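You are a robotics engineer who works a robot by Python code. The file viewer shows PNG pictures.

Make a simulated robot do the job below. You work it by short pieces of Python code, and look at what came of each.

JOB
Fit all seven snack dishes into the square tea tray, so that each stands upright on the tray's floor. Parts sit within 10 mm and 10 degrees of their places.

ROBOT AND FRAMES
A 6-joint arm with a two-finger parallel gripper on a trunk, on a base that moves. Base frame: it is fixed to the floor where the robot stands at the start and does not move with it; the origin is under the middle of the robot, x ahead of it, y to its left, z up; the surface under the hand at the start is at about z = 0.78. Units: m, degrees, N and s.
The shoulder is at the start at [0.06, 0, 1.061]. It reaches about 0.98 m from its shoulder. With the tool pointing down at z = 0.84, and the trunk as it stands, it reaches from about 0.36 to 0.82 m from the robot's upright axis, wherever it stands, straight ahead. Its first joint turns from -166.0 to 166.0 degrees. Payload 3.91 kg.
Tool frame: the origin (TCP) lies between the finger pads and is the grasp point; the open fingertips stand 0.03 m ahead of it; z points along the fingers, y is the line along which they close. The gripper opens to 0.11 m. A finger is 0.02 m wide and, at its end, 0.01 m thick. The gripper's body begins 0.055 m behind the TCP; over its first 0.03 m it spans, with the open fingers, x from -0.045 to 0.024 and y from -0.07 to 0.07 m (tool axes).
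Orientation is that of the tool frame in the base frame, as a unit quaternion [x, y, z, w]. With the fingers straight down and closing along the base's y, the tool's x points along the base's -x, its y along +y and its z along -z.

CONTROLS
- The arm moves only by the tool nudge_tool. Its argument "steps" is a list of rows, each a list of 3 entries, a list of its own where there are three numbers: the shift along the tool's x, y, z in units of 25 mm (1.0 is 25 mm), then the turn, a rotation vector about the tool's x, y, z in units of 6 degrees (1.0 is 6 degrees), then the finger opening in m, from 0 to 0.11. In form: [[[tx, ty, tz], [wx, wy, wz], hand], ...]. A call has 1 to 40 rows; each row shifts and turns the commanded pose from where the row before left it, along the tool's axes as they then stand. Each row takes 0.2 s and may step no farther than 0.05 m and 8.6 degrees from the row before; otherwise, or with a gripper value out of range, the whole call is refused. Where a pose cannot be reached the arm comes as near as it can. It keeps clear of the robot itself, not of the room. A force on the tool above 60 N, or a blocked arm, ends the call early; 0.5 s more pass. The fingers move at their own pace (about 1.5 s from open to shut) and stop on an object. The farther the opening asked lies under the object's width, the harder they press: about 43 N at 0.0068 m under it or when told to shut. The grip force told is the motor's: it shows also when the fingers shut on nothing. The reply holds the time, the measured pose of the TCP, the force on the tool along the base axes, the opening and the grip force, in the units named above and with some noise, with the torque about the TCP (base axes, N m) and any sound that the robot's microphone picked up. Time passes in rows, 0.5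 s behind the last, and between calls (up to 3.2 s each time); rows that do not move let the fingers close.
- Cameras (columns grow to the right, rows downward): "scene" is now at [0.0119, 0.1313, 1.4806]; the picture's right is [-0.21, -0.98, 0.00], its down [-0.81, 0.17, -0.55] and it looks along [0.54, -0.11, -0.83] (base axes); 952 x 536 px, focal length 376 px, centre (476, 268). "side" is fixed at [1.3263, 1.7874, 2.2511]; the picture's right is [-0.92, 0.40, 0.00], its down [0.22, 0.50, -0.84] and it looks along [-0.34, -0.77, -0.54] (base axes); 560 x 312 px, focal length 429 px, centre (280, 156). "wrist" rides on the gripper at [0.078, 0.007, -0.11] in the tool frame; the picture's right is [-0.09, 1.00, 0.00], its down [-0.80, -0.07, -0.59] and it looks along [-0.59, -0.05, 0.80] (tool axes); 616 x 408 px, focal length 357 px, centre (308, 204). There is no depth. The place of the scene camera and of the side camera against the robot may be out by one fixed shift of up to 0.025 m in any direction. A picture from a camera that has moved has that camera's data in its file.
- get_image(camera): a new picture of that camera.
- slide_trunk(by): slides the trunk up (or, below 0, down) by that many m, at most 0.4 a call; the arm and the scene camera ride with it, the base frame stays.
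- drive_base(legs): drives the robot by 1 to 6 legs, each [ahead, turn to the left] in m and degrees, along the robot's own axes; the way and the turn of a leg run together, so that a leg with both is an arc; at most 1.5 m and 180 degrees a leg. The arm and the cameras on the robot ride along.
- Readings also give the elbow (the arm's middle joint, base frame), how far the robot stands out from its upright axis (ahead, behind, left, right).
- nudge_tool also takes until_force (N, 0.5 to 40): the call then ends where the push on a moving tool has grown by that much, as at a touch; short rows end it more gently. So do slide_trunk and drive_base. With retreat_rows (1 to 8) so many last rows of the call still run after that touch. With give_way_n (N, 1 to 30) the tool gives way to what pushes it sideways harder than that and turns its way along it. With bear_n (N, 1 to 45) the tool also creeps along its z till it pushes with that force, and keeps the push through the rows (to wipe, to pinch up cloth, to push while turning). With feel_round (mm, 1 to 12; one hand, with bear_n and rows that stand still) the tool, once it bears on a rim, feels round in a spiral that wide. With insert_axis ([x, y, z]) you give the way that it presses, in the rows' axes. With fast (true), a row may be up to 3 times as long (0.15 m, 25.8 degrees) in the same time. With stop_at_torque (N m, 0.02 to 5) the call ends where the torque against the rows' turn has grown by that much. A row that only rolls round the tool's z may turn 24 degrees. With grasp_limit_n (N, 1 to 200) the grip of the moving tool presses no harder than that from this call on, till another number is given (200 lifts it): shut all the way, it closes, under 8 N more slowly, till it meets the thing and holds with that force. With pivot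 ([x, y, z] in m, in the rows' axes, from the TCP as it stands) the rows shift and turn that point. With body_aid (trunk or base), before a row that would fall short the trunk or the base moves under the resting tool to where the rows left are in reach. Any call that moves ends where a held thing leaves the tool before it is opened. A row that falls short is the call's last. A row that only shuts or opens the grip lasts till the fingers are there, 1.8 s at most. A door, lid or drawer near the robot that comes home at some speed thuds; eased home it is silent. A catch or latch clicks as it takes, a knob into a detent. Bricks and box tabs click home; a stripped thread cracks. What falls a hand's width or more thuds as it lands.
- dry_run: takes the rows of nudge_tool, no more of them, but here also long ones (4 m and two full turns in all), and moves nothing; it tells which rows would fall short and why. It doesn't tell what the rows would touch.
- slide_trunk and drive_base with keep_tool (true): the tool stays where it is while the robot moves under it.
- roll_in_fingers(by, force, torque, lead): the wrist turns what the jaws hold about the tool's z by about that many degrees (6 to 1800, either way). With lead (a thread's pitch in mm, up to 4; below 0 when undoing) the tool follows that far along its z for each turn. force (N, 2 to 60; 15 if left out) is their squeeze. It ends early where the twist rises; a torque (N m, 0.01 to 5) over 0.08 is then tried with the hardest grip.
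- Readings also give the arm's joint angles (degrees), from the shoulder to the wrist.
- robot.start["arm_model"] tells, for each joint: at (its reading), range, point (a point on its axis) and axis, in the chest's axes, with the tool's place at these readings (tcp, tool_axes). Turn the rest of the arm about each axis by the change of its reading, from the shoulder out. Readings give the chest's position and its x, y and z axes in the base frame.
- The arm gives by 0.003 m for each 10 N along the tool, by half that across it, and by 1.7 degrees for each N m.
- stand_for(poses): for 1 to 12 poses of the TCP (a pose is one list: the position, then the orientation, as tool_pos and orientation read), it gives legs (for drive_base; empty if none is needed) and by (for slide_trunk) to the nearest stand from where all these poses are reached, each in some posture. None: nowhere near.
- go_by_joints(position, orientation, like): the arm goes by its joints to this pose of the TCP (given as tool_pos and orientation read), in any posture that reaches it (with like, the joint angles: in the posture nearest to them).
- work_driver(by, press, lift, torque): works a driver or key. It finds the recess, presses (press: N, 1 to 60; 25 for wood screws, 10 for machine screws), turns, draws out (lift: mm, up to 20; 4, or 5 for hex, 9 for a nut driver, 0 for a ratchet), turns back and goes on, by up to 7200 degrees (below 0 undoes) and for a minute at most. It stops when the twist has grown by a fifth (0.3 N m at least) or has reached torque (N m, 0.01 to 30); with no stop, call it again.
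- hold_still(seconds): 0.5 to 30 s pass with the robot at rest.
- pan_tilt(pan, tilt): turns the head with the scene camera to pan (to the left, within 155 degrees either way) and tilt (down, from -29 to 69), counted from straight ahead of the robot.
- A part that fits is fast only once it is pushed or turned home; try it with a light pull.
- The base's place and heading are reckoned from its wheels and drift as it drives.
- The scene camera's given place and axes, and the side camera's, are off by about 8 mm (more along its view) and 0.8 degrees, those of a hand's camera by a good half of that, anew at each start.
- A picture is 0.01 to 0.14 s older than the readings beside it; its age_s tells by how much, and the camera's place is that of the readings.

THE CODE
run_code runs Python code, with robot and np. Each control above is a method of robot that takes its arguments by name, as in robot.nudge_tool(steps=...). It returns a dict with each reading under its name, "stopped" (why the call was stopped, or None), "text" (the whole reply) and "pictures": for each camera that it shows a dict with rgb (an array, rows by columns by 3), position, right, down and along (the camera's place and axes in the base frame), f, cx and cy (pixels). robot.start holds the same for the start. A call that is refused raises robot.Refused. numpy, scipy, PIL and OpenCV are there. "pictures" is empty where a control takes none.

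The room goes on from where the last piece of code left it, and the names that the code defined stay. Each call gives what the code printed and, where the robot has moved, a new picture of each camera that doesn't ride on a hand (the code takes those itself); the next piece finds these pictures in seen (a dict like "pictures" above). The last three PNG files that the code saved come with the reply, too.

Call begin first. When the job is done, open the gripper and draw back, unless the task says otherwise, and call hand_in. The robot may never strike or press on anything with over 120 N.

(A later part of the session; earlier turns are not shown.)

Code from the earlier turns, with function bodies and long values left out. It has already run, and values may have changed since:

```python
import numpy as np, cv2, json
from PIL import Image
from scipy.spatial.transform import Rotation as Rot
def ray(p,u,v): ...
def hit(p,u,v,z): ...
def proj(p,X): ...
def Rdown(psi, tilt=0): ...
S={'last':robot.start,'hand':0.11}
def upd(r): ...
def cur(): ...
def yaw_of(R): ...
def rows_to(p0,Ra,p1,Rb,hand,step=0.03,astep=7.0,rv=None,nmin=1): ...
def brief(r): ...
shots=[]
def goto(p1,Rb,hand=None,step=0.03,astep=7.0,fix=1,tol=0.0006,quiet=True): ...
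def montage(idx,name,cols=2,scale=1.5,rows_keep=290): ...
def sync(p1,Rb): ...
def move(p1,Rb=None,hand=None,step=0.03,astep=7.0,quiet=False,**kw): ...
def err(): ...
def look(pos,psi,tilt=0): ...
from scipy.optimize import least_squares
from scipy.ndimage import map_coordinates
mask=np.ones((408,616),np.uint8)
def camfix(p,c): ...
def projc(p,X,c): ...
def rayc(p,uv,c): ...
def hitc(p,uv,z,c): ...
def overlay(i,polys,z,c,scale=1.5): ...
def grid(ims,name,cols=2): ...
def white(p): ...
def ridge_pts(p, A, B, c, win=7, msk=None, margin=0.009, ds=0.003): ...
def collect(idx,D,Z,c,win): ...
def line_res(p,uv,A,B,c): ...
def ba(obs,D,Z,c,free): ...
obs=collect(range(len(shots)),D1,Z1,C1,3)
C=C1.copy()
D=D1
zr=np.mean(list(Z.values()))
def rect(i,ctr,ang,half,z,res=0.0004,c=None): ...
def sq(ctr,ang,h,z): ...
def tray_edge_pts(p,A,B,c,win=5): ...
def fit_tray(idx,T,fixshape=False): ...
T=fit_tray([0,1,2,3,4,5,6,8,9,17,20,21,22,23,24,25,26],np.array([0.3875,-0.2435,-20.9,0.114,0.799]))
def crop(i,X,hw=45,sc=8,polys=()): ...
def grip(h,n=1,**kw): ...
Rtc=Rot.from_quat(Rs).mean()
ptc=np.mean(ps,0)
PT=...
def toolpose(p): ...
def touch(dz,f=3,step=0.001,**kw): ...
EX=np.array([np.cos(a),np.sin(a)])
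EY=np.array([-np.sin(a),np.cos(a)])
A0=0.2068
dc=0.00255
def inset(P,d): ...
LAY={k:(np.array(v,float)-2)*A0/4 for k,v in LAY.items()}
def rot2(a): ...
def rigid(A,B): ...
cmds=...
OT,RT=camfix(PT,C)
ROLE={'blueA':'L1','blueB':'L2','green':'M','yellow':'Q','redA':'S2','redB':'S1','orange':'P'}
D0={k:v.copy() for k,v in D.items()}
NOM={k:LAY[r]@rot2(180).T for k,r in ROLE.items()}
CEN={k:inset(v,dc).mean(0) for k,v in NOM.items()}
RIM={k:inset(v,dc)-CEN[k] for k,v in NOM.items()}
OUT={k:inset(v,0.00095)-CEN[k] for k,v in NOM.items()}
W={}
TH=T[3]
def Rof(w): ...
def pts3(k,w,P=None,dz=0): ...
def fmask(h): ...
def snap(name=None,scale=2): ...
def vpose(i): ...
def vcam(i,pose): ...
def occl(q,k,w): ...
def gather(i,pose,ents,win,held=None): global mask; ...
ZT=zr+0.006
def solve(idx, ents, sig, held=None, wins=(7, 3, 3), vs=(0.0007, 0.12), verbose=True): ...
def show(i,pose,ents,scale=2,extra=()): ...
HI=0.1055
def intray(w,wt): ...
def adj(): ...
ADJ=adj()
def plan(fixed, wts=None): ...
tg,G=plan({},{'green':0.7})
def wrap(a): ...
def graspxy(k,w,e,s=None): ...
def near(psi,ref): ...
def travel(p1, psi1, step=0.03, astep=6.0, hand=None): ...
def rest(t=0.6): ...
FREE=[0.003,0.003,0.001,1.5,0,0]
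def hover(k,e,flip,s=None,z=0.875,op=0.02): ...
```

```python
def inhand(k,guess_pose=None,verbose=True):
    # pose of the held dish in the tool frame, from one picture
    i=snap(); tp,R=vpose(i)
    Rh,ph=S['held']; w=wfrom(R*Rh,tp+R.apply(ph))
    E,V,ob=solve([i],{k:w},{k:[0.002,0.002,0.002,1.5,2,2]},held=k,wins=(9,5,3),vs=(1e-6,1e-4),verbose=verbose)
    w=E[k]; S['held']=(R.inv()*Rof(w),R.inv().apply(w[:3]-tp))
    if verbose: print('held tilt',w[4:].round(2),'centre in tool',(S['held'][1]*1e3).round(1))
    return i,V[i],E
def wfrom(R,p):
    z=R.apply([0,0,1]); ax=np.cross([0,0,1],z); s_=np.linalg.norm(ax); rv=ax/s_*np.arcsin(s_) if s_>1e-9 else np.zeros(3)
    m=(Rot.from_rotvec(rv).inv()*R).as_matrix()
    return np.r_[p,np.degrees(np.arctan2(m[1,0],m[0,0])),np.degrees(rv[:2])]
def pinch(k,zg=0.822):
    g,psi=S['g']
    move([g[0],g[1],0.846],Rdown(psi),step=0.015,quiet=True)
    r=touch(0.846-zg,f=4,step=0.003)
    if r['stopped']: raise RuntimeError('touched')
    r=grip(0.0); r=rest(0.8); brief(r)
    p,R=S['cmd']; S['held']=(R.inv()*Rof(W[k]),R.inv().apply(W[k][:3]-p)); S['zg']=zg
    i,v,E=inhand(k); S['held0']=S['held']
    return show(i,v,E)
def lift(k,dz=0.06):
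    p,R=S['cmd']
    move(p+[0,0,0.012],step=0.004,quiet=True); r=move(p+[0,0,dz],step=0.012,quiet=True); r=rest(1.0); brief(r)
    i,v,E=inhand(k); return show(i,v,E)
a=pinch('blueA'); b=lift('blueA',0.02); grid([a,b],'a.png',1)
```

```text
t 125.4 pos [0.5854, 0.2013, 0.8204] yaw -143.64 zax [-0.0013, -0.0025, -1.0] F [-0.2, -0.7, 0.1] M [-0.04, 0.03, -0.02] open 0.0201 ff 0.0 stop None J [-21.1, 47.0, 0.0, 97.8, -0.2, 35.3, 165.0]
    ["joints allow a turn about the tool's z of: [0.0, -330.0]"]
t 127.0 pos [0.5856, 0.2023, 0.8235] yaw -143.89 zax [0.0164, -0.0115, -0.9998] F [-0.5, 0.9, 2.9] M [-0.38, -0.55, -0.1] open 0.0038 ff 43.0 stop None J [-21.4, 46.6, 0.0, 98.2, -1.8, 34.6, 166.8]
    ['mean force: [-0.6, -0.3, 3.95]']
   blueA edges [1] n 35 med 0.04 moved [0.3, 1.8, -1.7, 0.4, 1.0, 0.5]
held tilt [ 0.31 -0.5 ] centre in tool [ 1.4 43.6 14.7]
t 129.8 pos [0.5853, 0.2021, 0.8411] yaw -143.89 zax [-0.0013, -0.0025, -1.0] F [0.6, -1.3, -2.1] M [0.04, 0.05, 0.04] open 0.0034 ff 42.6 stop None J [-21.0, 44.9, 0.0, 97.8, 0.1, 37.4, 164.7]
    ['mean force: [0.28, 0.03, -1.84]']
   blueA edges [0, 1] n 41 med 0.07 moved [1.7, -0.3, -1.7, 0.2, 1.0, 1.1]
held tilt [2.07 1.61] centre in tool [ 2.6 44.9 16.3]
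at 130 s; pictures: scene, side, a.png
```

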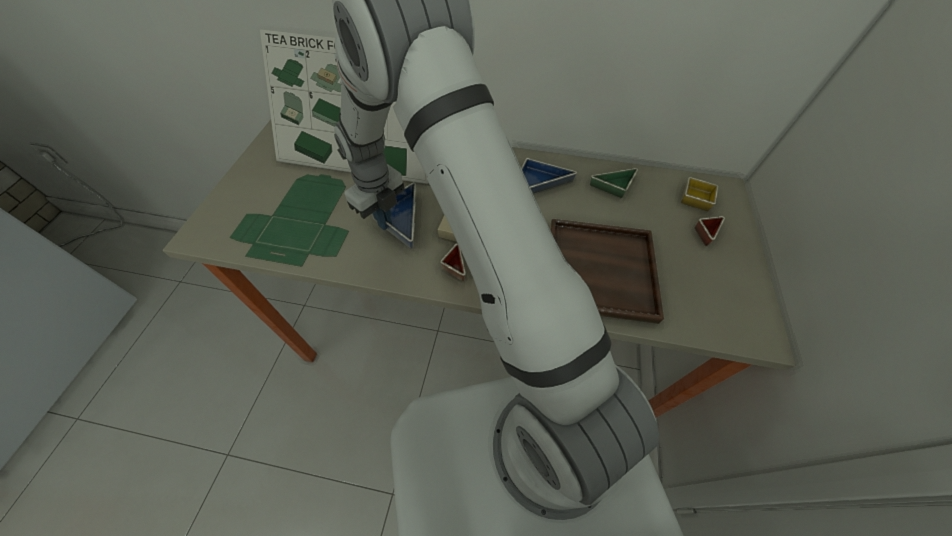

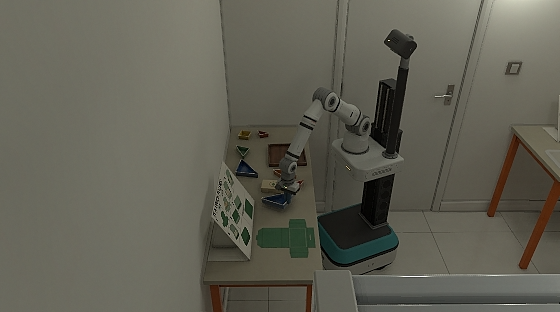

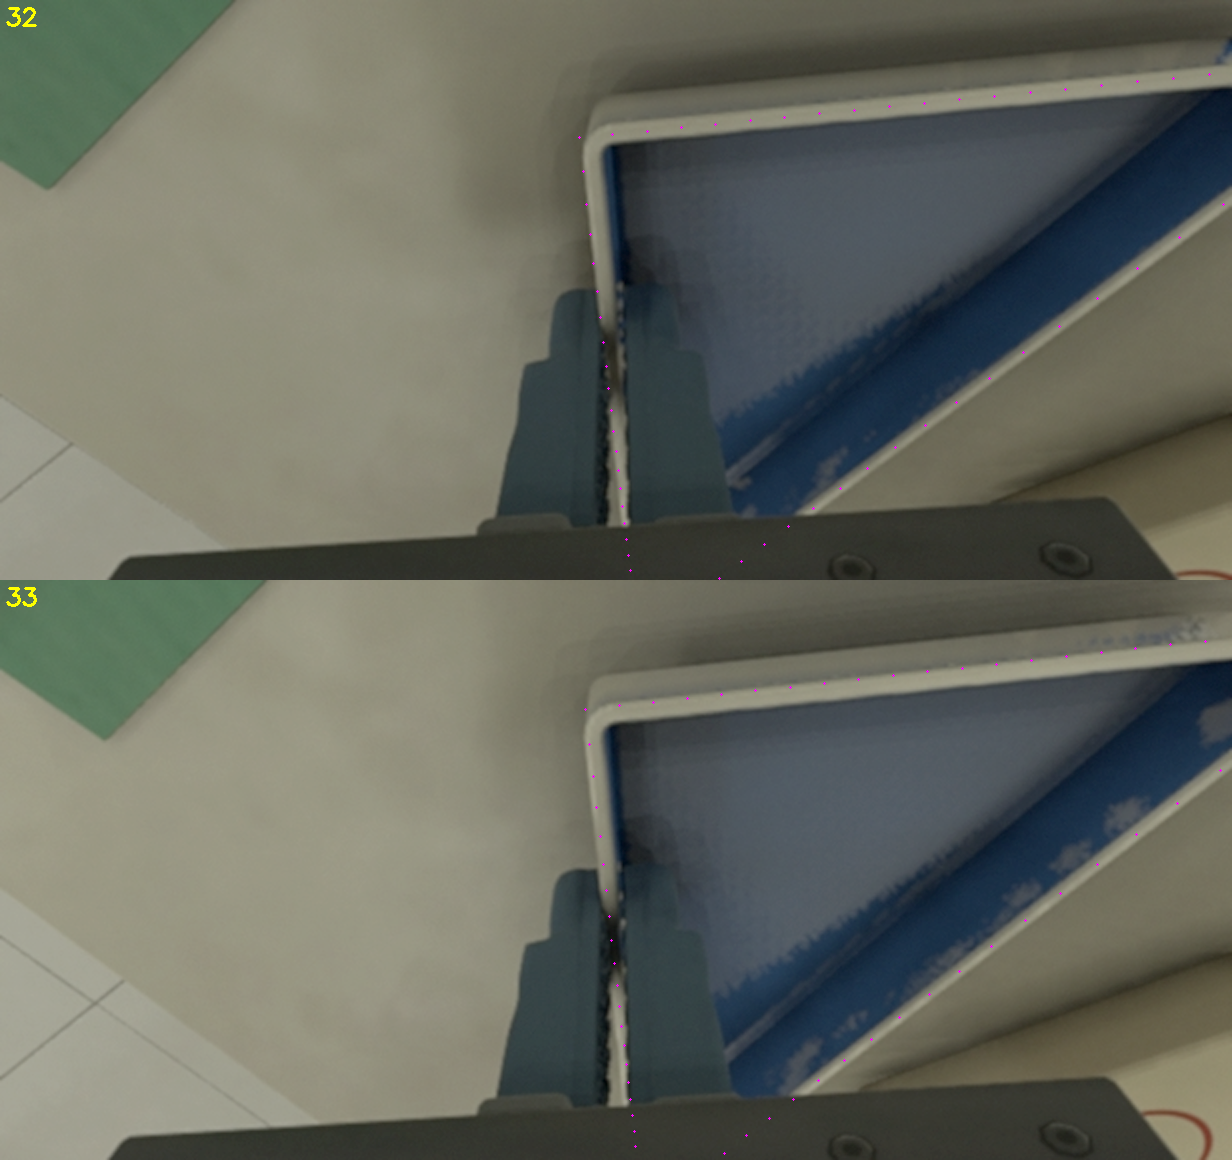

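```python
def ridge_pts(p,A,B,c,win=7,msk=None,margin=0.009,ds=0.003):
    if msk is None: msk=mask
    L=np.linalg.norm(B-A); ts=np.arange(margin,L-margin+1e-9,ds)/L
    X=A+ts[:,None]*(B-A); o,Rc=camfix(p,c); Y=(X-o)@Rc
    ok=(Y[:,2]>0.03)&(np.abs(Y[:,0])<Y[:,2]*1.0)&(np.abs(Y[:,1])<Y[:,2]*0.7)
    if not ok.any(): return np.zeros((0,2)),np.zeros(0)
    X=X[ok]; tw=(B-A)/L; uv=projc(p,X,c); t=projc(p,X+tw*1e-4,c)-uv; t/=np.linalg.norm(t,axis=1)[:,None]; n=np.c_[-t[:,1],t[:,0]]
    nw=np.cross(tw,[0,0,1]); f1=((projc(p,X+nw*1e-3,c)-uv)*n).sum(1); f2=((projc(p,X+[0,0,1e-3],c)-uv)*n).sum(1)
    wexp=2.0*np.abs(f1)+1.2*np.hypot(f1,f2)
    Wm=white(p); out=[]; wd=[]; h=0.25
    for q,nn,tt,we in zip(uv,n,t,wexp):
        hw=np.ceil(win+we*0.75+2); s=np.arange(-hw,hw+0.01,h); P=q+s[:,None]*nn
        core=np.abs(s)<=we/2+2.5
        if P[core,0].min()<1 or P[core,0].max()>614 or P[core,1].min()<1 or P[core,1].max()>406: continue
        if not msk[P[core,1].round().astype(int),P[core,0].round().astype(int)].all(): continue
        pr=np.mean([map_coordinates(Wm,[(P+k*tt)[:,1],(P+k*tt)[:,0]],order=1,mode='nearest') for k in(-1.5,0,1.5)],0)
        g=np.convolve(np.gradient(pr)/h,np.ones(5)/5,'same')
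        up=[j for j in range(2,len(s)-2) if g[j]>3 and g[j]>=g[j-1] and g[j]>g[j+1]]
        dn=[j for j in range(2,len(s)-2) if g[j]<-3 and g[j]<=g[j-1] and g[j]<g[j+1]]
        best=None
        for a in up:
            for b in dn:
                w=s[b]-s[a]; mid=(s[a]+s[b])/2
                if w<0.7*we or w>max(1.35*we,4.5) or abs(mid)>win: continue
                sc=np.sqrt(-g[a]*g[b])*pr[a:b+1].max()**2*np.exp(-0.5*(mid/win)**2)
                if best is None or sc>best[0]: best=(sc,a,b)
        if best is None: continue
        _,a,b=best
        if pr[a:b+1].max()<95: continue
        def sub(j): 
            den=g[j-1]-2*g[j]+g[j+1]; return s[j]+(h*0.5*(g[j-1]-g[j+1])/den if abs(den)>1e-9 else 0)
        a,b=sub(a),sub(b); out.append(q+nn*(a+b)/2); wd.append((b-a)/we)
    return np.array(out).reshape(-1,2),np.array(wd)
k='blueA'
tp,R=vpose(32); E,V,ob=solve([32],{k:W[k]},{k:[0.002,0.002,0.002,1.5,2,2]},held=k,wins=(9,5,3),vs=(1e-6,1e-4)); print(E[k].round(4)); a=show(32,V[32],E)
print('rel tilt',np.degrees((R.inv()*Rof(E[k])*Rot.from_euler('x',180,degrees=True)).apply([0,0,1])))
S['held']=S['held0']
i,v,E=inhand(k); print(E[k].round(4)); print('normal in tool',np.degrees(S['held'][0].apply([0,0,1])))
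grid([a,show(i,v,E)],'a.png',1)
sc=seen['scene']['rgb']; Image.fromarray(sc[150:270,330:470]).resize((980,840),Image.BICUBIC).save('b.png')
```

```text
blueA edges [0, 1, 2] n 83 med 0.04 moved [0.4, -0.1, -1.5, -0.3, 1.0, 0.1]
[ 0.6129  0.1657  0.8075 80.9204  0.9566  0.0967]
rel tilt [ 0.11317694 -2.00002513 57.26074956]
   blueA edges [0, 1, 2] n 86 med 0.06 moved [0.7, -1.5, -2.8, -0.6, 2.4, 1.7]
held tilt [3.44 2.17] centre in tool [ 1.1 45.3 17.4]
[ 0.6131  0.1663  0.8238 81.1414  3.4445  2.1739]
normal in tool [ -0.28602698   4.01856515 -57.15396463]
at 130 s; pictures: a.png, b.png
```

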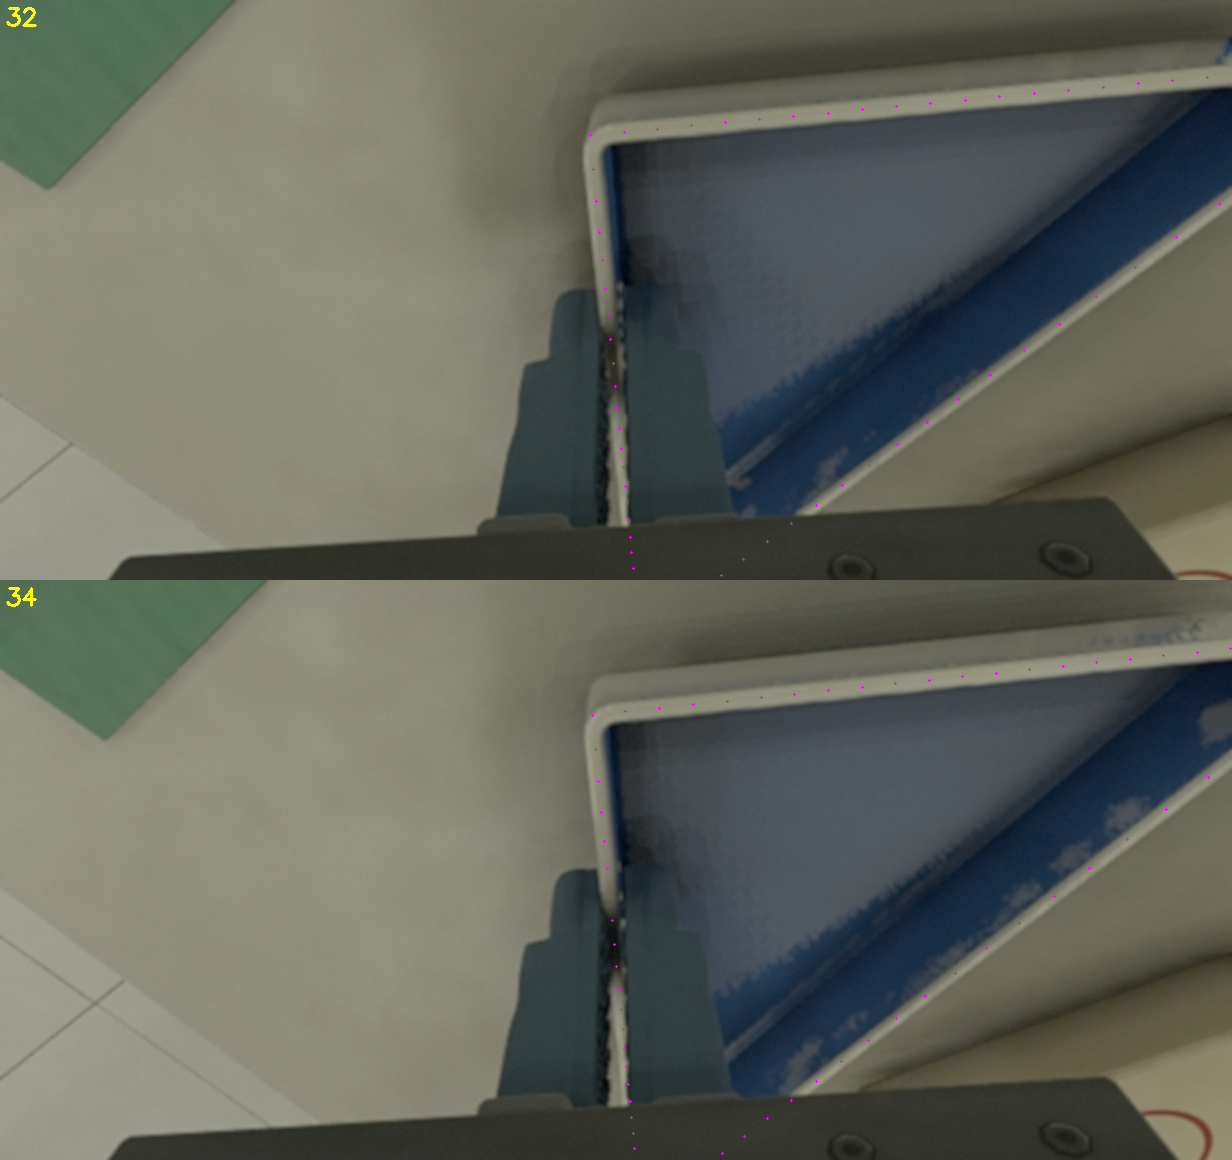

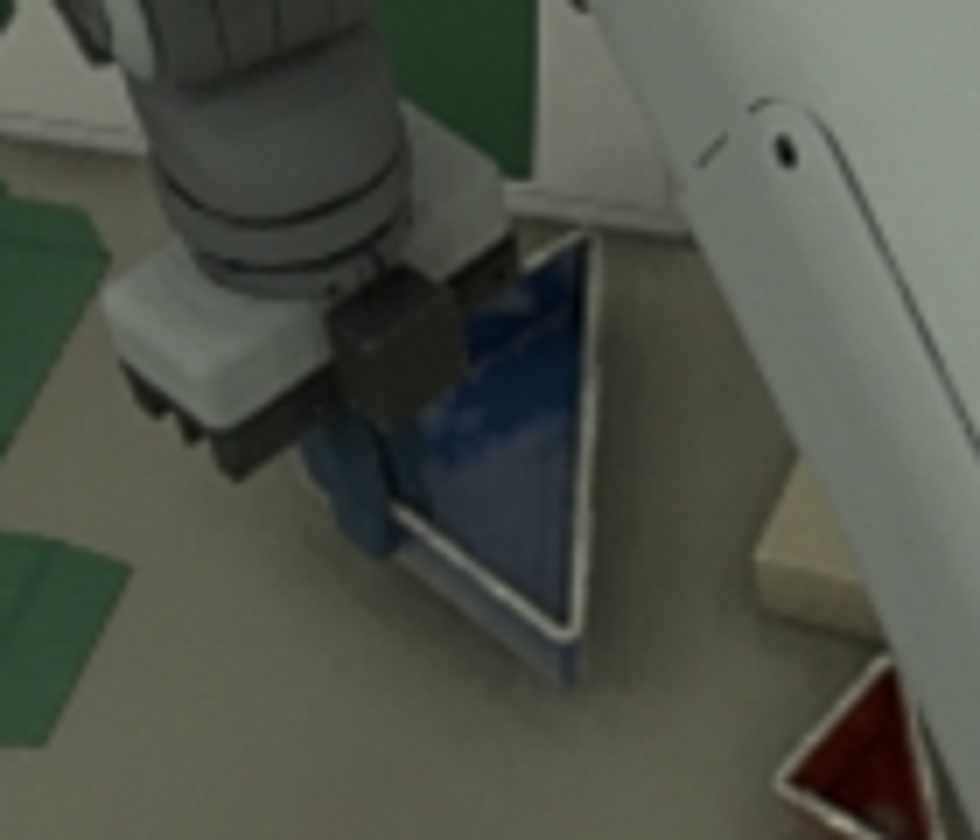

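```python
from scipy.spatial.transform import Slerp
OUT={k:inset(v,0.0008)-CEN[k] for k,v in NOM.items()}
def split(R):
    psi=yaw_of(R); return psi,(Rdown(psi).inv()*R).as_rotvec()
def travel(p1,R1,step=0.03,astep=6.0,hand=None):
    if not isinstance(R1,Rot): R1=Rdown(R1)
    p0,Ra=S['cmd']; p1=np.array(p1,float); s0,t0=split(Ra); s1,t1=split(R1)
    az0=np.degrees(np.arctan2(p0[1],p0[0]-0.06)); az1=np.degrees(np.arctan2(p1[1],p1[0]-0.06))
    a0=near(s0,az0); a1=near(s1,az1); assert abs(a1-az1)<168,(a1,az1)
    n=int(max(2,np.ceil(np.linalg.norm(p1-p0)/step*1.5),np.ceil(abs(a1-a0)/astep*1.5)))
    if hand is not None: S['hand']=hand
    rows=[]; pp,RR=p0,Ra
    for j in range(1,n+1):
        u=j/n; u=u*u*(3-2*u); pn=p0+(p1-p0)*u; Rn=Rdown(a0+(a1-a0)*u)*Rot.from_rotvec(t0+(t1-t0)*u)
        rows+=rows_to(pp,RR,pn,Rn,S['hand'],0.045,8.3); pp,RR=pn,Rn
    while rows:
        r=upd(robot.nudge_tool(steps=rows[:40])); rows=rows[40:]
        if r['stopped']: S['cmd']=cur(); brief(r); raise RuntimeError('stopped')
    S['cmd']=(p1,R1); return r
def toolfor(w):
    Rh,ph=S['held']; R=Rof(w)*Rh.inv(); return w[:3]-R.apply(ph),R
PLACED=[]
def fixed(): return {k:intray(W[k],W['tray']) for k in PLACED}
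WTS={'green':0.6}
def target(k,z):
    tg,G=plan(fixed(),WTS); wt=W['tray']
    return np.r_[rot2(wt[3])@tg[k]+wt[:2],z,wt[3],0,0]
def check(k,verbose=True):
    i=snap(); tp,R=vpose(i); Rh,ph=S['held']; w=wfrom(R*Rh,tp+R.apply(ph))
    ents={k:w,'tray':W['tray'],**{j:W[j] for j in PLACED}}
    E,V,ob=solve([i],ents,{k:[0.002,0.002,0.001,1.0,1,1]},held=k,wins=(5,3,3),vs=(0.0008,0.15),verbose=verbose)
    w=E[k]; tp,R=V[i]; S['held']=(R.inv()*Rof(w),R.inv().apply(w[:3]-tp))
    t=target(k,w[2]); d=t-w; d[3]=wrap(d[3])
    S['d']=d; S['w']=w
    G=plan({**fixed(),k:intray(w,W['tray'])},WTS)[1]
    print('rim z %.4f'%w[2],'to target mm/deg',(d*[1e3,1e3,1e3,1,1,1]).round(2).tolist(),'true-cmd',((tp-S['cmd'][0])*1e3).round(1))
    print('   gaps',{a if a!=k else b:v for (a,b),v in G.items() if k in(a,b)})
    return show(i,V[i],E)
def correct(dz=0.0,gain=1.0,**kw):
    d=S['d']*gain; w=S['w']; p,R=S['cmd']
    dR=Rot.from_rotvec(np.radians([d[4],d[5],d[3]])); c=p+R.apply(S['held'][1])
    p1=c+dR.apply(p-c)+[d[0],d[1],dz]
    return move(p1,dR*R,step=0.004,astep=1.0,quiet=True,**kw)
def carry(k,zc=0.885,zh=0.850,via=None):
    p,R=S['cmd']; Rh,ph=S['held']; w=wfrom(R*Rh,p+R.apply(ph)); w[2]=zc; w[4:]=0
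    travel(*toolfor(w),step=0.015)
    if via is not None: travel(np.r_[via[:2],S['cmd'][0][2]],Rdown(via[2])*Rot.from_rotvec(split(S['cmd'][1])[1]),step=0.025,astep=6)
    travel(*toolfor(target(k,zc)),step=0.025,astep=6)
    travel(*toolfor(target(k,zh)),step=0.012); r=rest(0.8); brief(r); print(err())
    return check(k)
a=carry('blueA',via=(0.50,0.0,20)); grid([a],'a.png',1)
```

```text
t 147.8 pos [0.3643, -0.1969, 0.8642] yaw 114.17 zax [-0.0656, -0.0242, -0.9975] F [-0.6, 0.0, -3.6] M [0.01, -0.09, 0.02] open 0.0034 ff 42.6 stop None J [31.2, 26.1, 0.0, 134.1, -7.9, 22.4, -137.9]
    ['mean force: [-0.16, 0.0, -1.78]']
([-0.4, 0.7, -0.0], [-0.0, -0.02, -0.2])
   blueA edges [0, 1, 2] n 68 med 0.07 moved [0.1, -0.0, 0.1, -0.1, 0.5, 0.1]
   tray edges [2] n 26 med 0.01 moved [0.0, 0.0, 0.0, 0.0, 0.0, 0.0]
rim z 0.8496 to target mm/deg [0.58, -1.06, 0.0, 0.38, -0.5, 0.11] true-cmd [-0.7  0.9 -0.3]
   gaps {'blueB': 1.8, 'wall1': 0.0, 'yellow': 2.7, 'redB': 2.7}
at 148 s; pictures: scene, side, a.png
```

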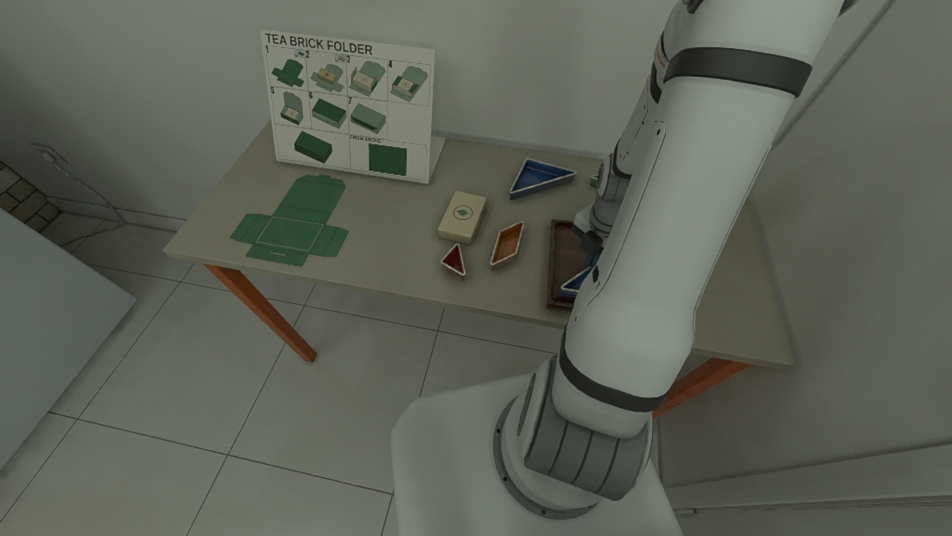

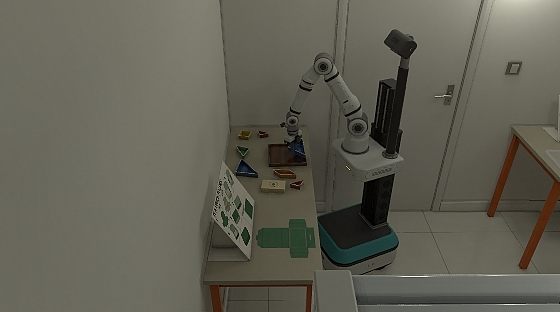

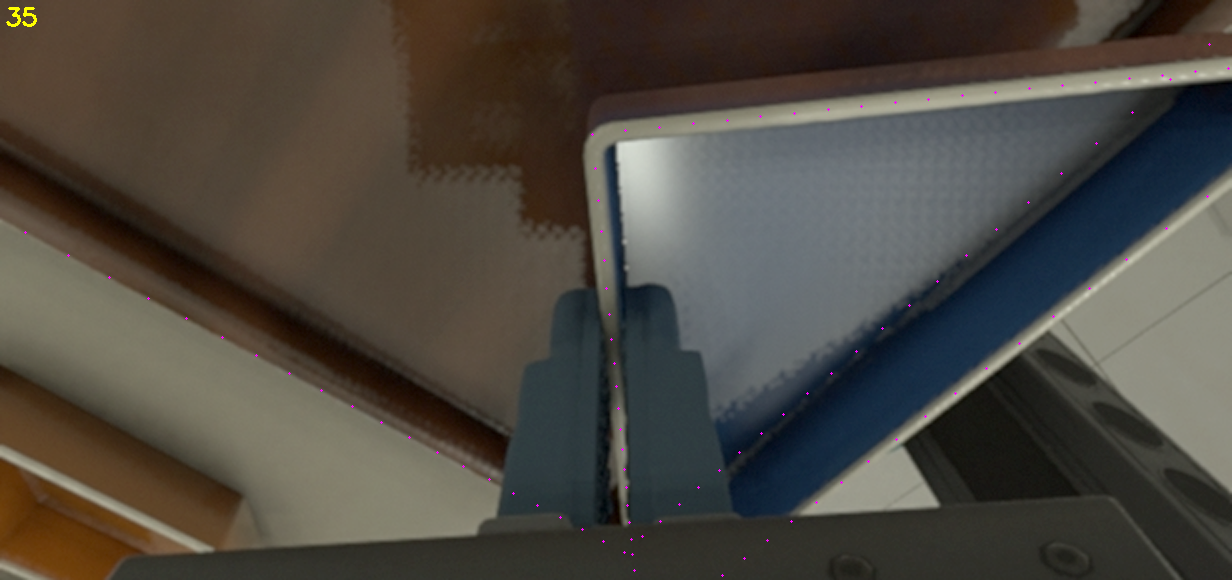

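```python
def lower(k,zto,off=(0,0),f=3):
    # apply the last correction (plus an offset in tray axes, mm), then sink with a force stop
    S['d'][:2]+=rot2(W['tray'][3])@np.array(off)*1e-3
    correct(); r=touch(S['w'][2]-zto,f=f,step=0.002); r=rest(0.6); print('mean',[l for l in r['text'].split('\n') if 'mean' in l],r['moment'])
    return check(k)
a=lower('blueA',0.819,off=(1.5,0)); grid([a],'a.png',1)
```

```text
t 151.9 pos [0.3671, -0.1985, 0.8342] yaw 114.60 zax [-0.0627, -0.031, -0.9976] F [-0.9, -0.1, -1.7] M [0.02, -0.06, 0.0] open 0.0034 ff 43.0 stop None J [31.1, 31.0, 0.0, 133.7, -11.2, 17.8, -134.9]
    ["joints allow a turn about the tool's z of: [300.0, -40.0]"]
mean ['mean force: [-0.49, 0.25, -1.83]'] [0.06, -0.08, 0.01]
   blueA edges [1, 2] n 63 med 0.10 moved [0.0, -0.1, -0.0, -0.0, 0.0, 0.0]
   tray edges [2] n 18 med 0.01 moved [0.0, 0.0, 0.0, 0.0, 0.0, 0.0]
rim z 0.8193 to target mm/deg [-1.99, 1.54, 0.0, 0.01, -0.07, 0.17] true-cmd [-0.2 -0.1 -0.1]
   gaps {'blueB': 1.7, 'wall1': 4.0, 'yellow': 1.5, 'redB': 2.2}
at 152 s; pictures: scene, side, a.png
```

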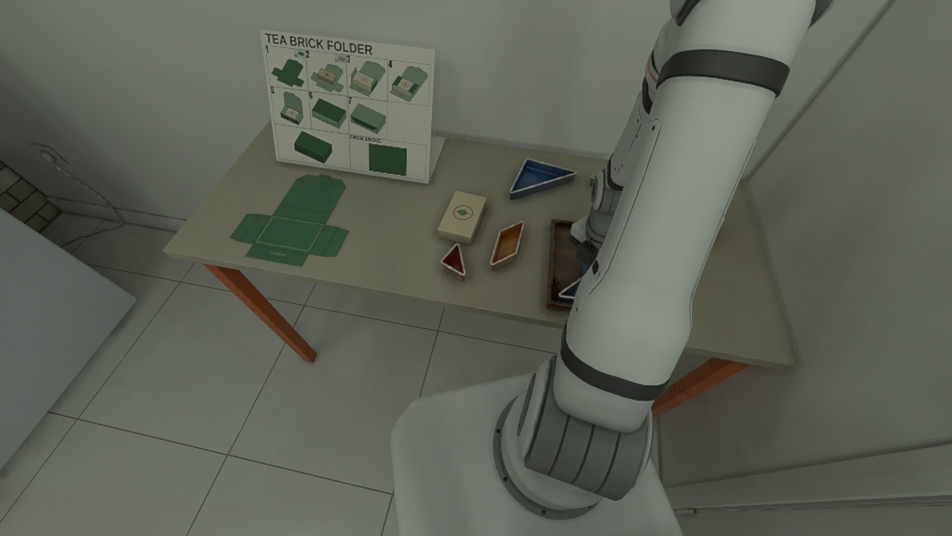

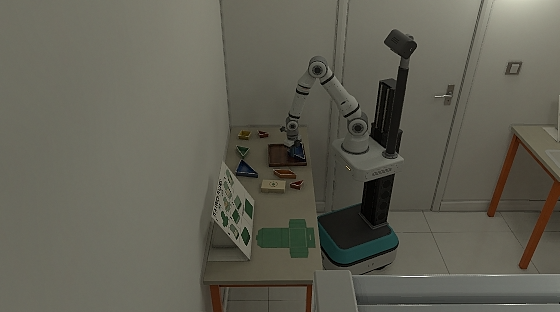

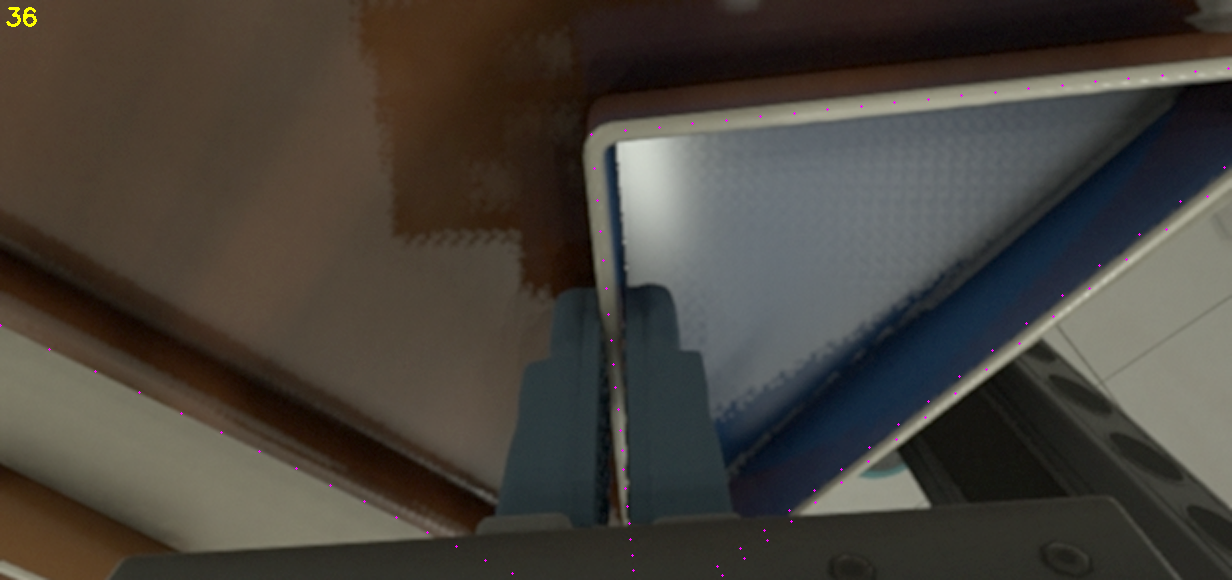

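```python
def setdown(k,f=3,cor=True):
    if cor: correct()
    r=touch(S['w'][2]-0.809,f=f,step=0.001); r=rest(0.6); print('mean',[l for l in r['text'].split('\n') if 'mean' in l],r['moment'])
    return check(k)
def release(k,op=0.014):
    W[k]=S['w'].copy(); W[k][4:]=0
    r=grip(op); r=rest(0.6); brief(r)
    p,R=S['cmd']; r=move(p+[0,0,0.025],step=0.005,quiet=True); r=move(p+[0,0,0.05],step=0.0125,quiet=True); r=rest(0.5); brief(r)
    if k not in PLACED: PLACED.append(k)
    return snap()
a=setdown('blueA'); grid([a],'a.png',1)
```

```text
t 154.4 pos [0.3649, -0.1968, 0.8315] yaw 114.60 zax [-0.0697, -0.0383, -0.9968] F [0.8, -0.3, -1.3] M [0.02, -0.08, 0.0] open 0.0034 ff 43.3 stop stopped in row 4: the force on the tool changed by as much as was asked; the commanded pose now lies on the row's line, as far along as the tool got J [30.7, 31.0, 0.0, 134.0, -12.7, 17.9, -133.0]
    ["joints allow a turn about the tool's z of: [300.0, -40.0]", "stopped in row 4: the force on the tool changed by as much as was asked; the commanded pose now lies on the row's line, as far along as the tool got"]
mean ['mean force: [-0.41, 0.14, -1.67]'] [0.04, -0.08, 0.01]
   blueA edges [0, 1, 2] n 72 med 0.08 moved [0.0, 0.3, 0.1, 0.0, -0.0, 0.1]
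   tray edges [2] n 17 med 0.02 moved [0.0, 0.0, 0.0, 0.0, 0.0, 0.0]
rim z 0.8183 to target mm/deg [0.34, -0.34, 0.0, -0.14, 0.23, -0.43] true-cmd [-0.4  0.4  0.5]
   gaps {'blueB': 1.9, 'wall1': 1.0, 'yellow': 2.4, 'redB': 2.6}
at 155 s; pictures: scene, side, a.png
```

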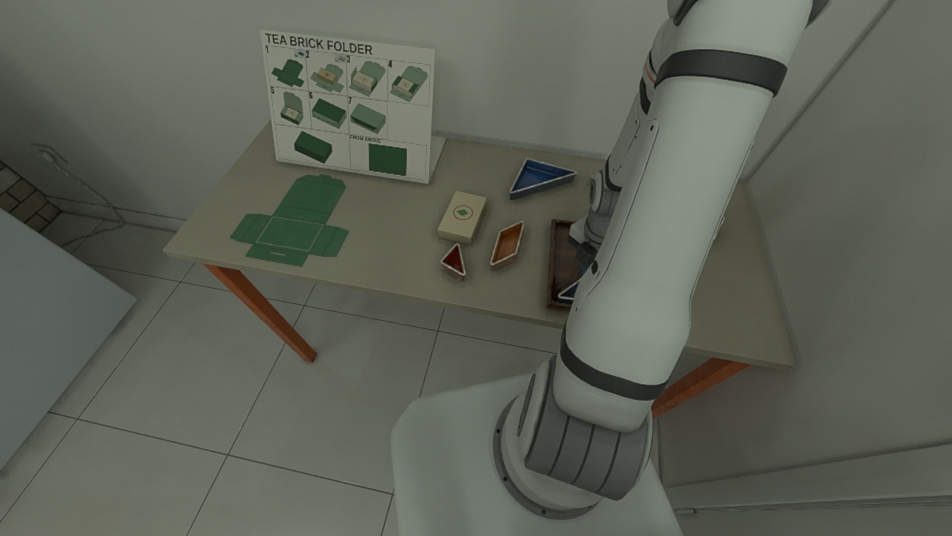

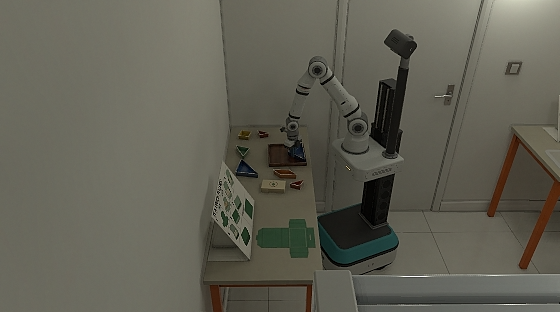

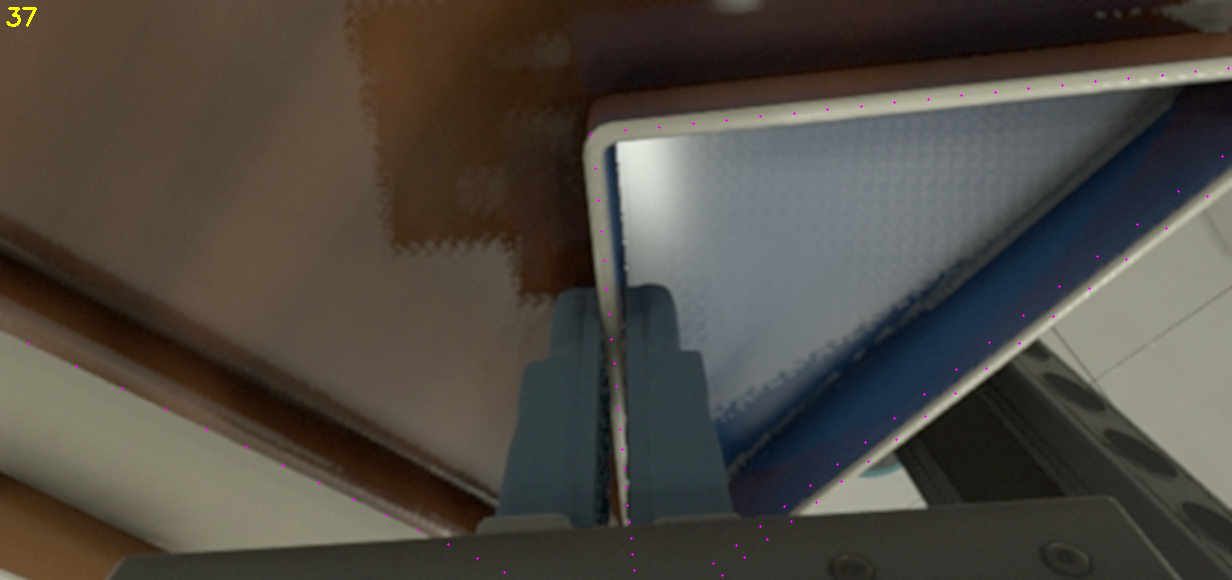

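```python
def meanF(t=0.8):
    r=rest(t); return np.array(r['mean force'] if 'mean force' in r else r['force']),r
def creep(maxd=0.008,step=0.0008,fz=0.6):
    d=0
    while d<maxd-1e-9:
        p,R=S['cmd']; r=move(p-[0,0,step],quiet=True); d+=step
        F,r=meanF(0.6); print('  cmd z %.4f'%S['cmd'][0][2],'read',r['tool_pos'][2],'F',F,'M',r['moment'])
        if F[2]>fz or np.hypot(F[0],F[1])>2.0: return True
    return False
creep(0.006); a=check('blueA'); grid([a],'a.png',1)
```

```text
cmd z 0.8307 read 0.8312 F [-0.34 -0.72 -0.1 ] M [0.15, 0.01, 0.0]
  cmd z 0.8299 read 0.8311 F [ 1.15 -1.14  0.88] M [0.21, 0.0, -0.05]
   blueA edges [0, 1, 2] n 72 med 0.09 moved [0.1, 0.4, 0.2, 0.0, 0.1, 0.1]
   tray edges [2] n 17 med 0.19 moved [0.0, 0.0, 0.0, 0.0, 0.0, 0.0]
rim z 0.8169 to target mm/deg [0.74, -0.92, 0.0, -0.13, -0.25, -0.61] true-cmd [-0.7  0.8  1. ]
   gaps {'blueB': 1.9, 'wall1': 0.4, 'yellow': 2.7, 'redB': 2.7}
at 157 s; pictures: scene, side, a.png
```

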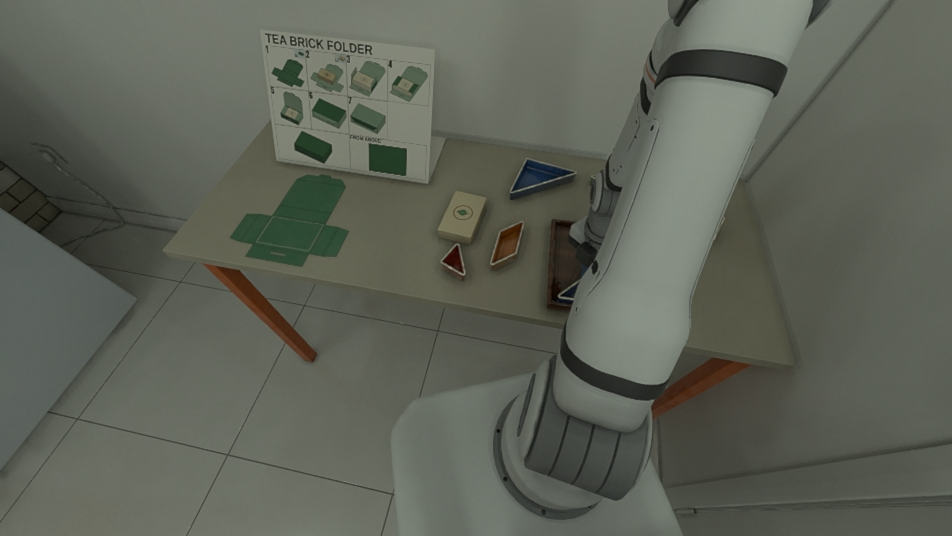

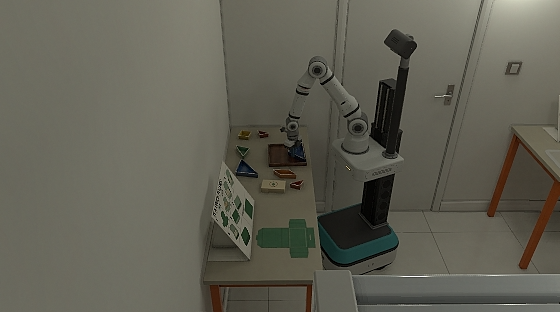

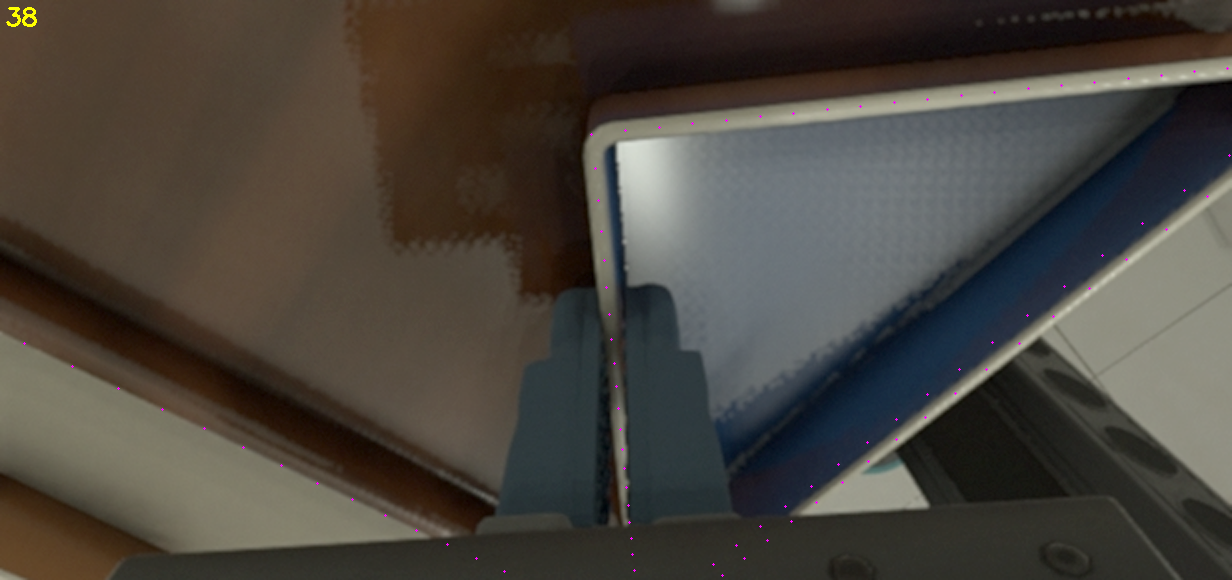

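```python
p,R=S['cmd']; move(p+[0,0,0.0016],quiet=True); print(meanF()[0])
p,R=S['cmd']; move(p+np.r_[EX*0.0015-EY*0.0005,0],quiet=True); F,r=meanF(); print(F,r['moment'])
creep(0.006,fz=1.5); a=check('blueA'); grid([a],'a.png',1)
```

```text
[-0.28 -0.29 -1.5 ]
[-0.17 -0.01 -1.73] [0.03, -0.06, 0.02]
  cmd z 0.8307 read 0.8317 F [-0.18 -0.06 -0.75] M [0.1, -0.05, 0.03]
  cmd z 0.8299 read 0.832 F [ 0.34 -1.25  2.09] M [0.27, 0.04, 0.03]
   blueA edges [0, 1, 2] n 72 med 0.08 moved [-0.0, -0.1, -0.1, 0.0, -0.1, -0.0]
   tray edges [2] n 17 med 0.03 moved [0.0, 0.0, 0.0, 0.0, 0.0, 0.0]
rim z 0.8173 to target mm/deg [-1.04, 0.2, 0.0, -0.14, -0.16, -0.78] true-cmd [-0.1  0.7  1.2]
   gaps {'blueB': 1.7, 'wall1': 2.4, 'yellow': 2.1, 'redB': 2.4}
at 162 s; pictures: scene, side, a.png
```

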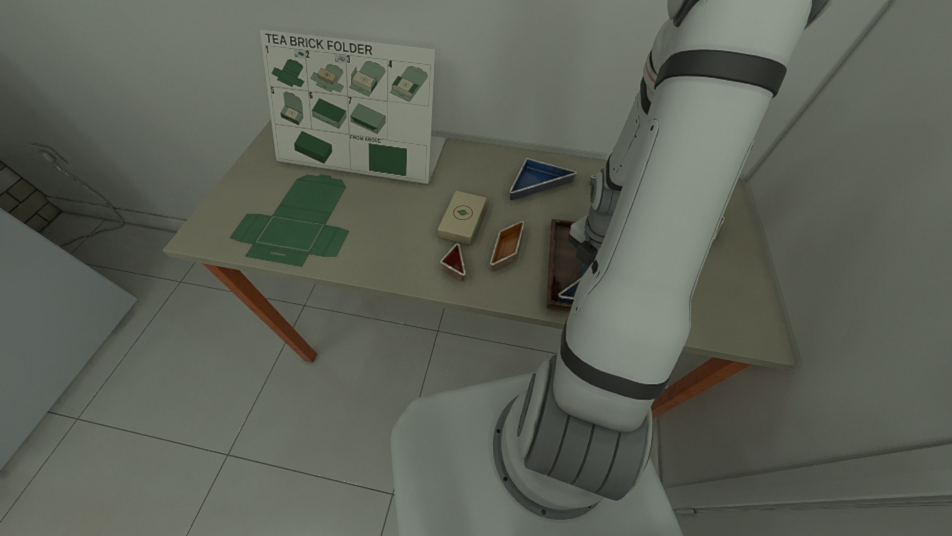

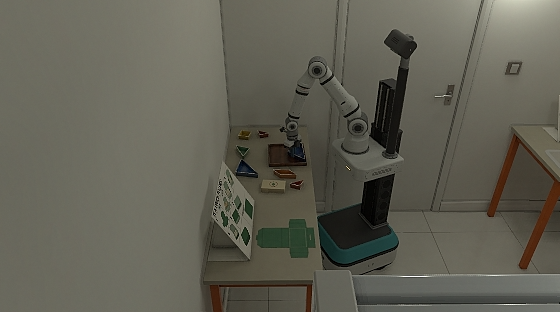

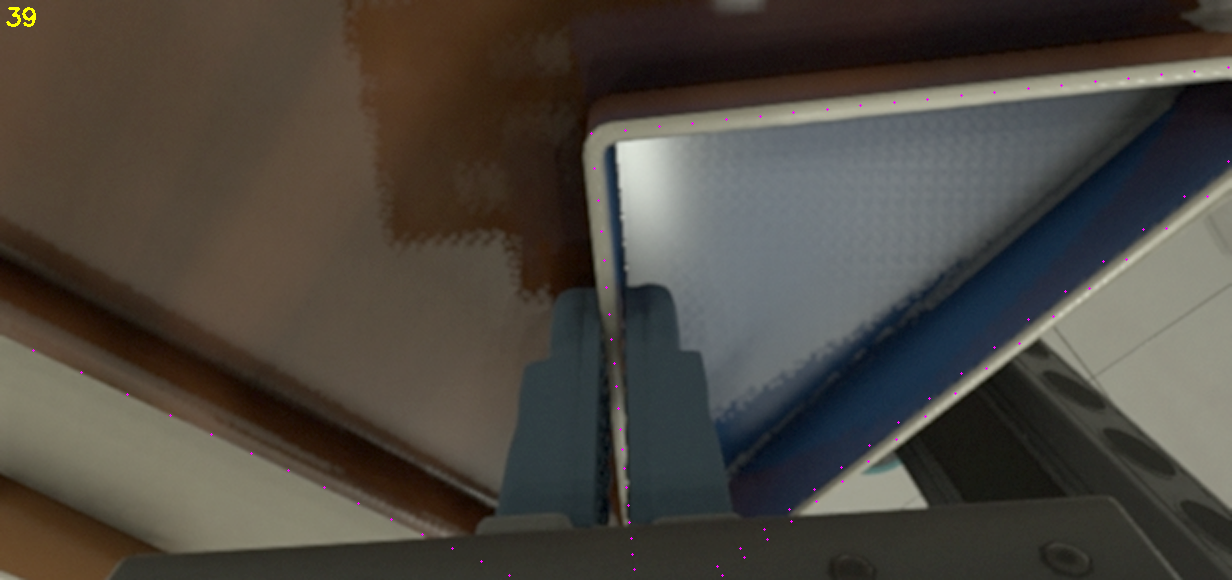

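```python
p,R=S['cmd']; move(p+[0,0,0.0018],quiet=True)
p,R=S['cmd']; move(p+np.r_[-EX*0.0011+EY*0.0003,0],quiet=True)
p,R=S['cmd']; move(p-[0,0,0.0016],quiet=True); print(meanF()[0])
a=check('blueA')
i=release('blueA')
def survey(views,idx=()):
    idx=list(idx)
    for u,v,z,psi in views:
        q=W['tray'][:2]+rot2(W['tray'][3])@np.array([u,v])
        travel([q[0],q[1],z],psi,hand=0.11); rest(0.8); idx.append(snap())
    ents={k:W[k] for k in PLACED+['tray']}
    sig={k:[0.002,0.002,0.002,1.5,1,1] for k in PLACED}; sig['tray']=[0.001,0.001,0,0.5,0,0]
    E,V,ob=solve(idx,ents,sig,wins=(5,3,3))
    for k in E: 
        W[k]=E[k]
        if k!='tray':
            c,a=intray(E[k],E['tray']); print(k,'off nominal mm',((c-CEN[k])*1e3).round(1),'yaw %.2f'%a,'z %.4f'%E[k][2],'tilt',E[k][4:].round(2))
    print('tray',W['tray'].round(4)); print(plan(fixed(),WTS)[1])
    grid([show(i,V[i],E,1.5) for i in idx],'m.png')
    return idx,E,V
p,R=S['cmd']; travel([p[0],p[1],0.94],R)
_=survey([(-0.02,0.0,0.95,110),(-0.05,0.0,0.97,60),(-0.04,0.03,0.97,-100)],[i])
```

```text
[ 0.2  -1.57  2.78]
   blueA edges [0, 1, 2] n 71 med 0.08 moved [0.0, 0.1, 0.0, 0.0, 0.0, 0.0]
   tray edges [2] n 17 med 0.04 moved [0.0, 0.0, 0.0, 0.0, 0.0, 0.0]
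rim z 0.8173 to target mm/deg [-0.0, 0.05, 0.0, -0.28, -0.25, -0.81] true-cmd [-0.3  0.2  1. ]
   gaps {'blueB': 1.9, 'wall1': 1.2, 'yellow': 2.2, 'redB': 2.5}
t 166.0 pos [0.3658, -0.1975, 0.8306] yaw 114.68 zax [-0.0732, -0.029, -0.9969] F [0.1, -0.7, 0.2] M [-0.06, -0.02, 0.02] open 0.0135 ff 0.1 stop None J [30.9, 31.3, 0.0, 133.6, -11.3, 18.2, -134.6]
    ['mean force: [0.04, -0.4, 0.15]']
t 169.0 pos [0.3634, -0.1966, 0.8816] yaw 114.61 zax [-0.068, -0.0394, -0.9969] F [-0.2, 0.3, -0.1] M [0.02, 0.0, 0.0] open 0.0135 ff 0.0 stop None J [30.8, 23.4, 0.0, 134.1, -9.1, 25.0, -137.0]
    ['mean force: [0.0, -0.03, -0.24]']
   blueA edges [0, 1, 2] n 588 med 0.06 moved [0.3, 0.5, 0.6, 0.1, 0.2, 0.3]
   tray edges [0, 1, 2, 3] n 246 med 0.22 moved [0.6, 0.1, 0.0, 0.0, 0.0, 0.0]
blueA off nominal mm [-1.7  1.3] yaw 0.34 z 0.8179 tilt [0.21 0.32]
tray [  0.3883  -0.2433   0.8007 -20.7725   0.       0.    ]
{('blueA', 'blueB'): 1.9, ('blueA', 'wall1'): 0.6, ('blueA', 'yellow'): 2.5, ('blueA', 'redB'): 2.6, ('blueB', 'redA'): 2.6, ('blueB', 'orange'): 2.2, ('blueB', 'wall1'): 1.6, ('green', 'wall0'): 2.7, ('green', 'yellow'): 3.1, ('green', 'orange'): 2.8, ('green', 'wall2'): 2.7, ('yellow', 'redB'): 2.6, ('yellow', 'redA'): 2.6, ('redA', 'orange'): 2.3, ('redB', 'wall1'): 2.3, ('orange', 'wall3'): 2.3}
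at 185 s; pictures: scene, side, m.png
```

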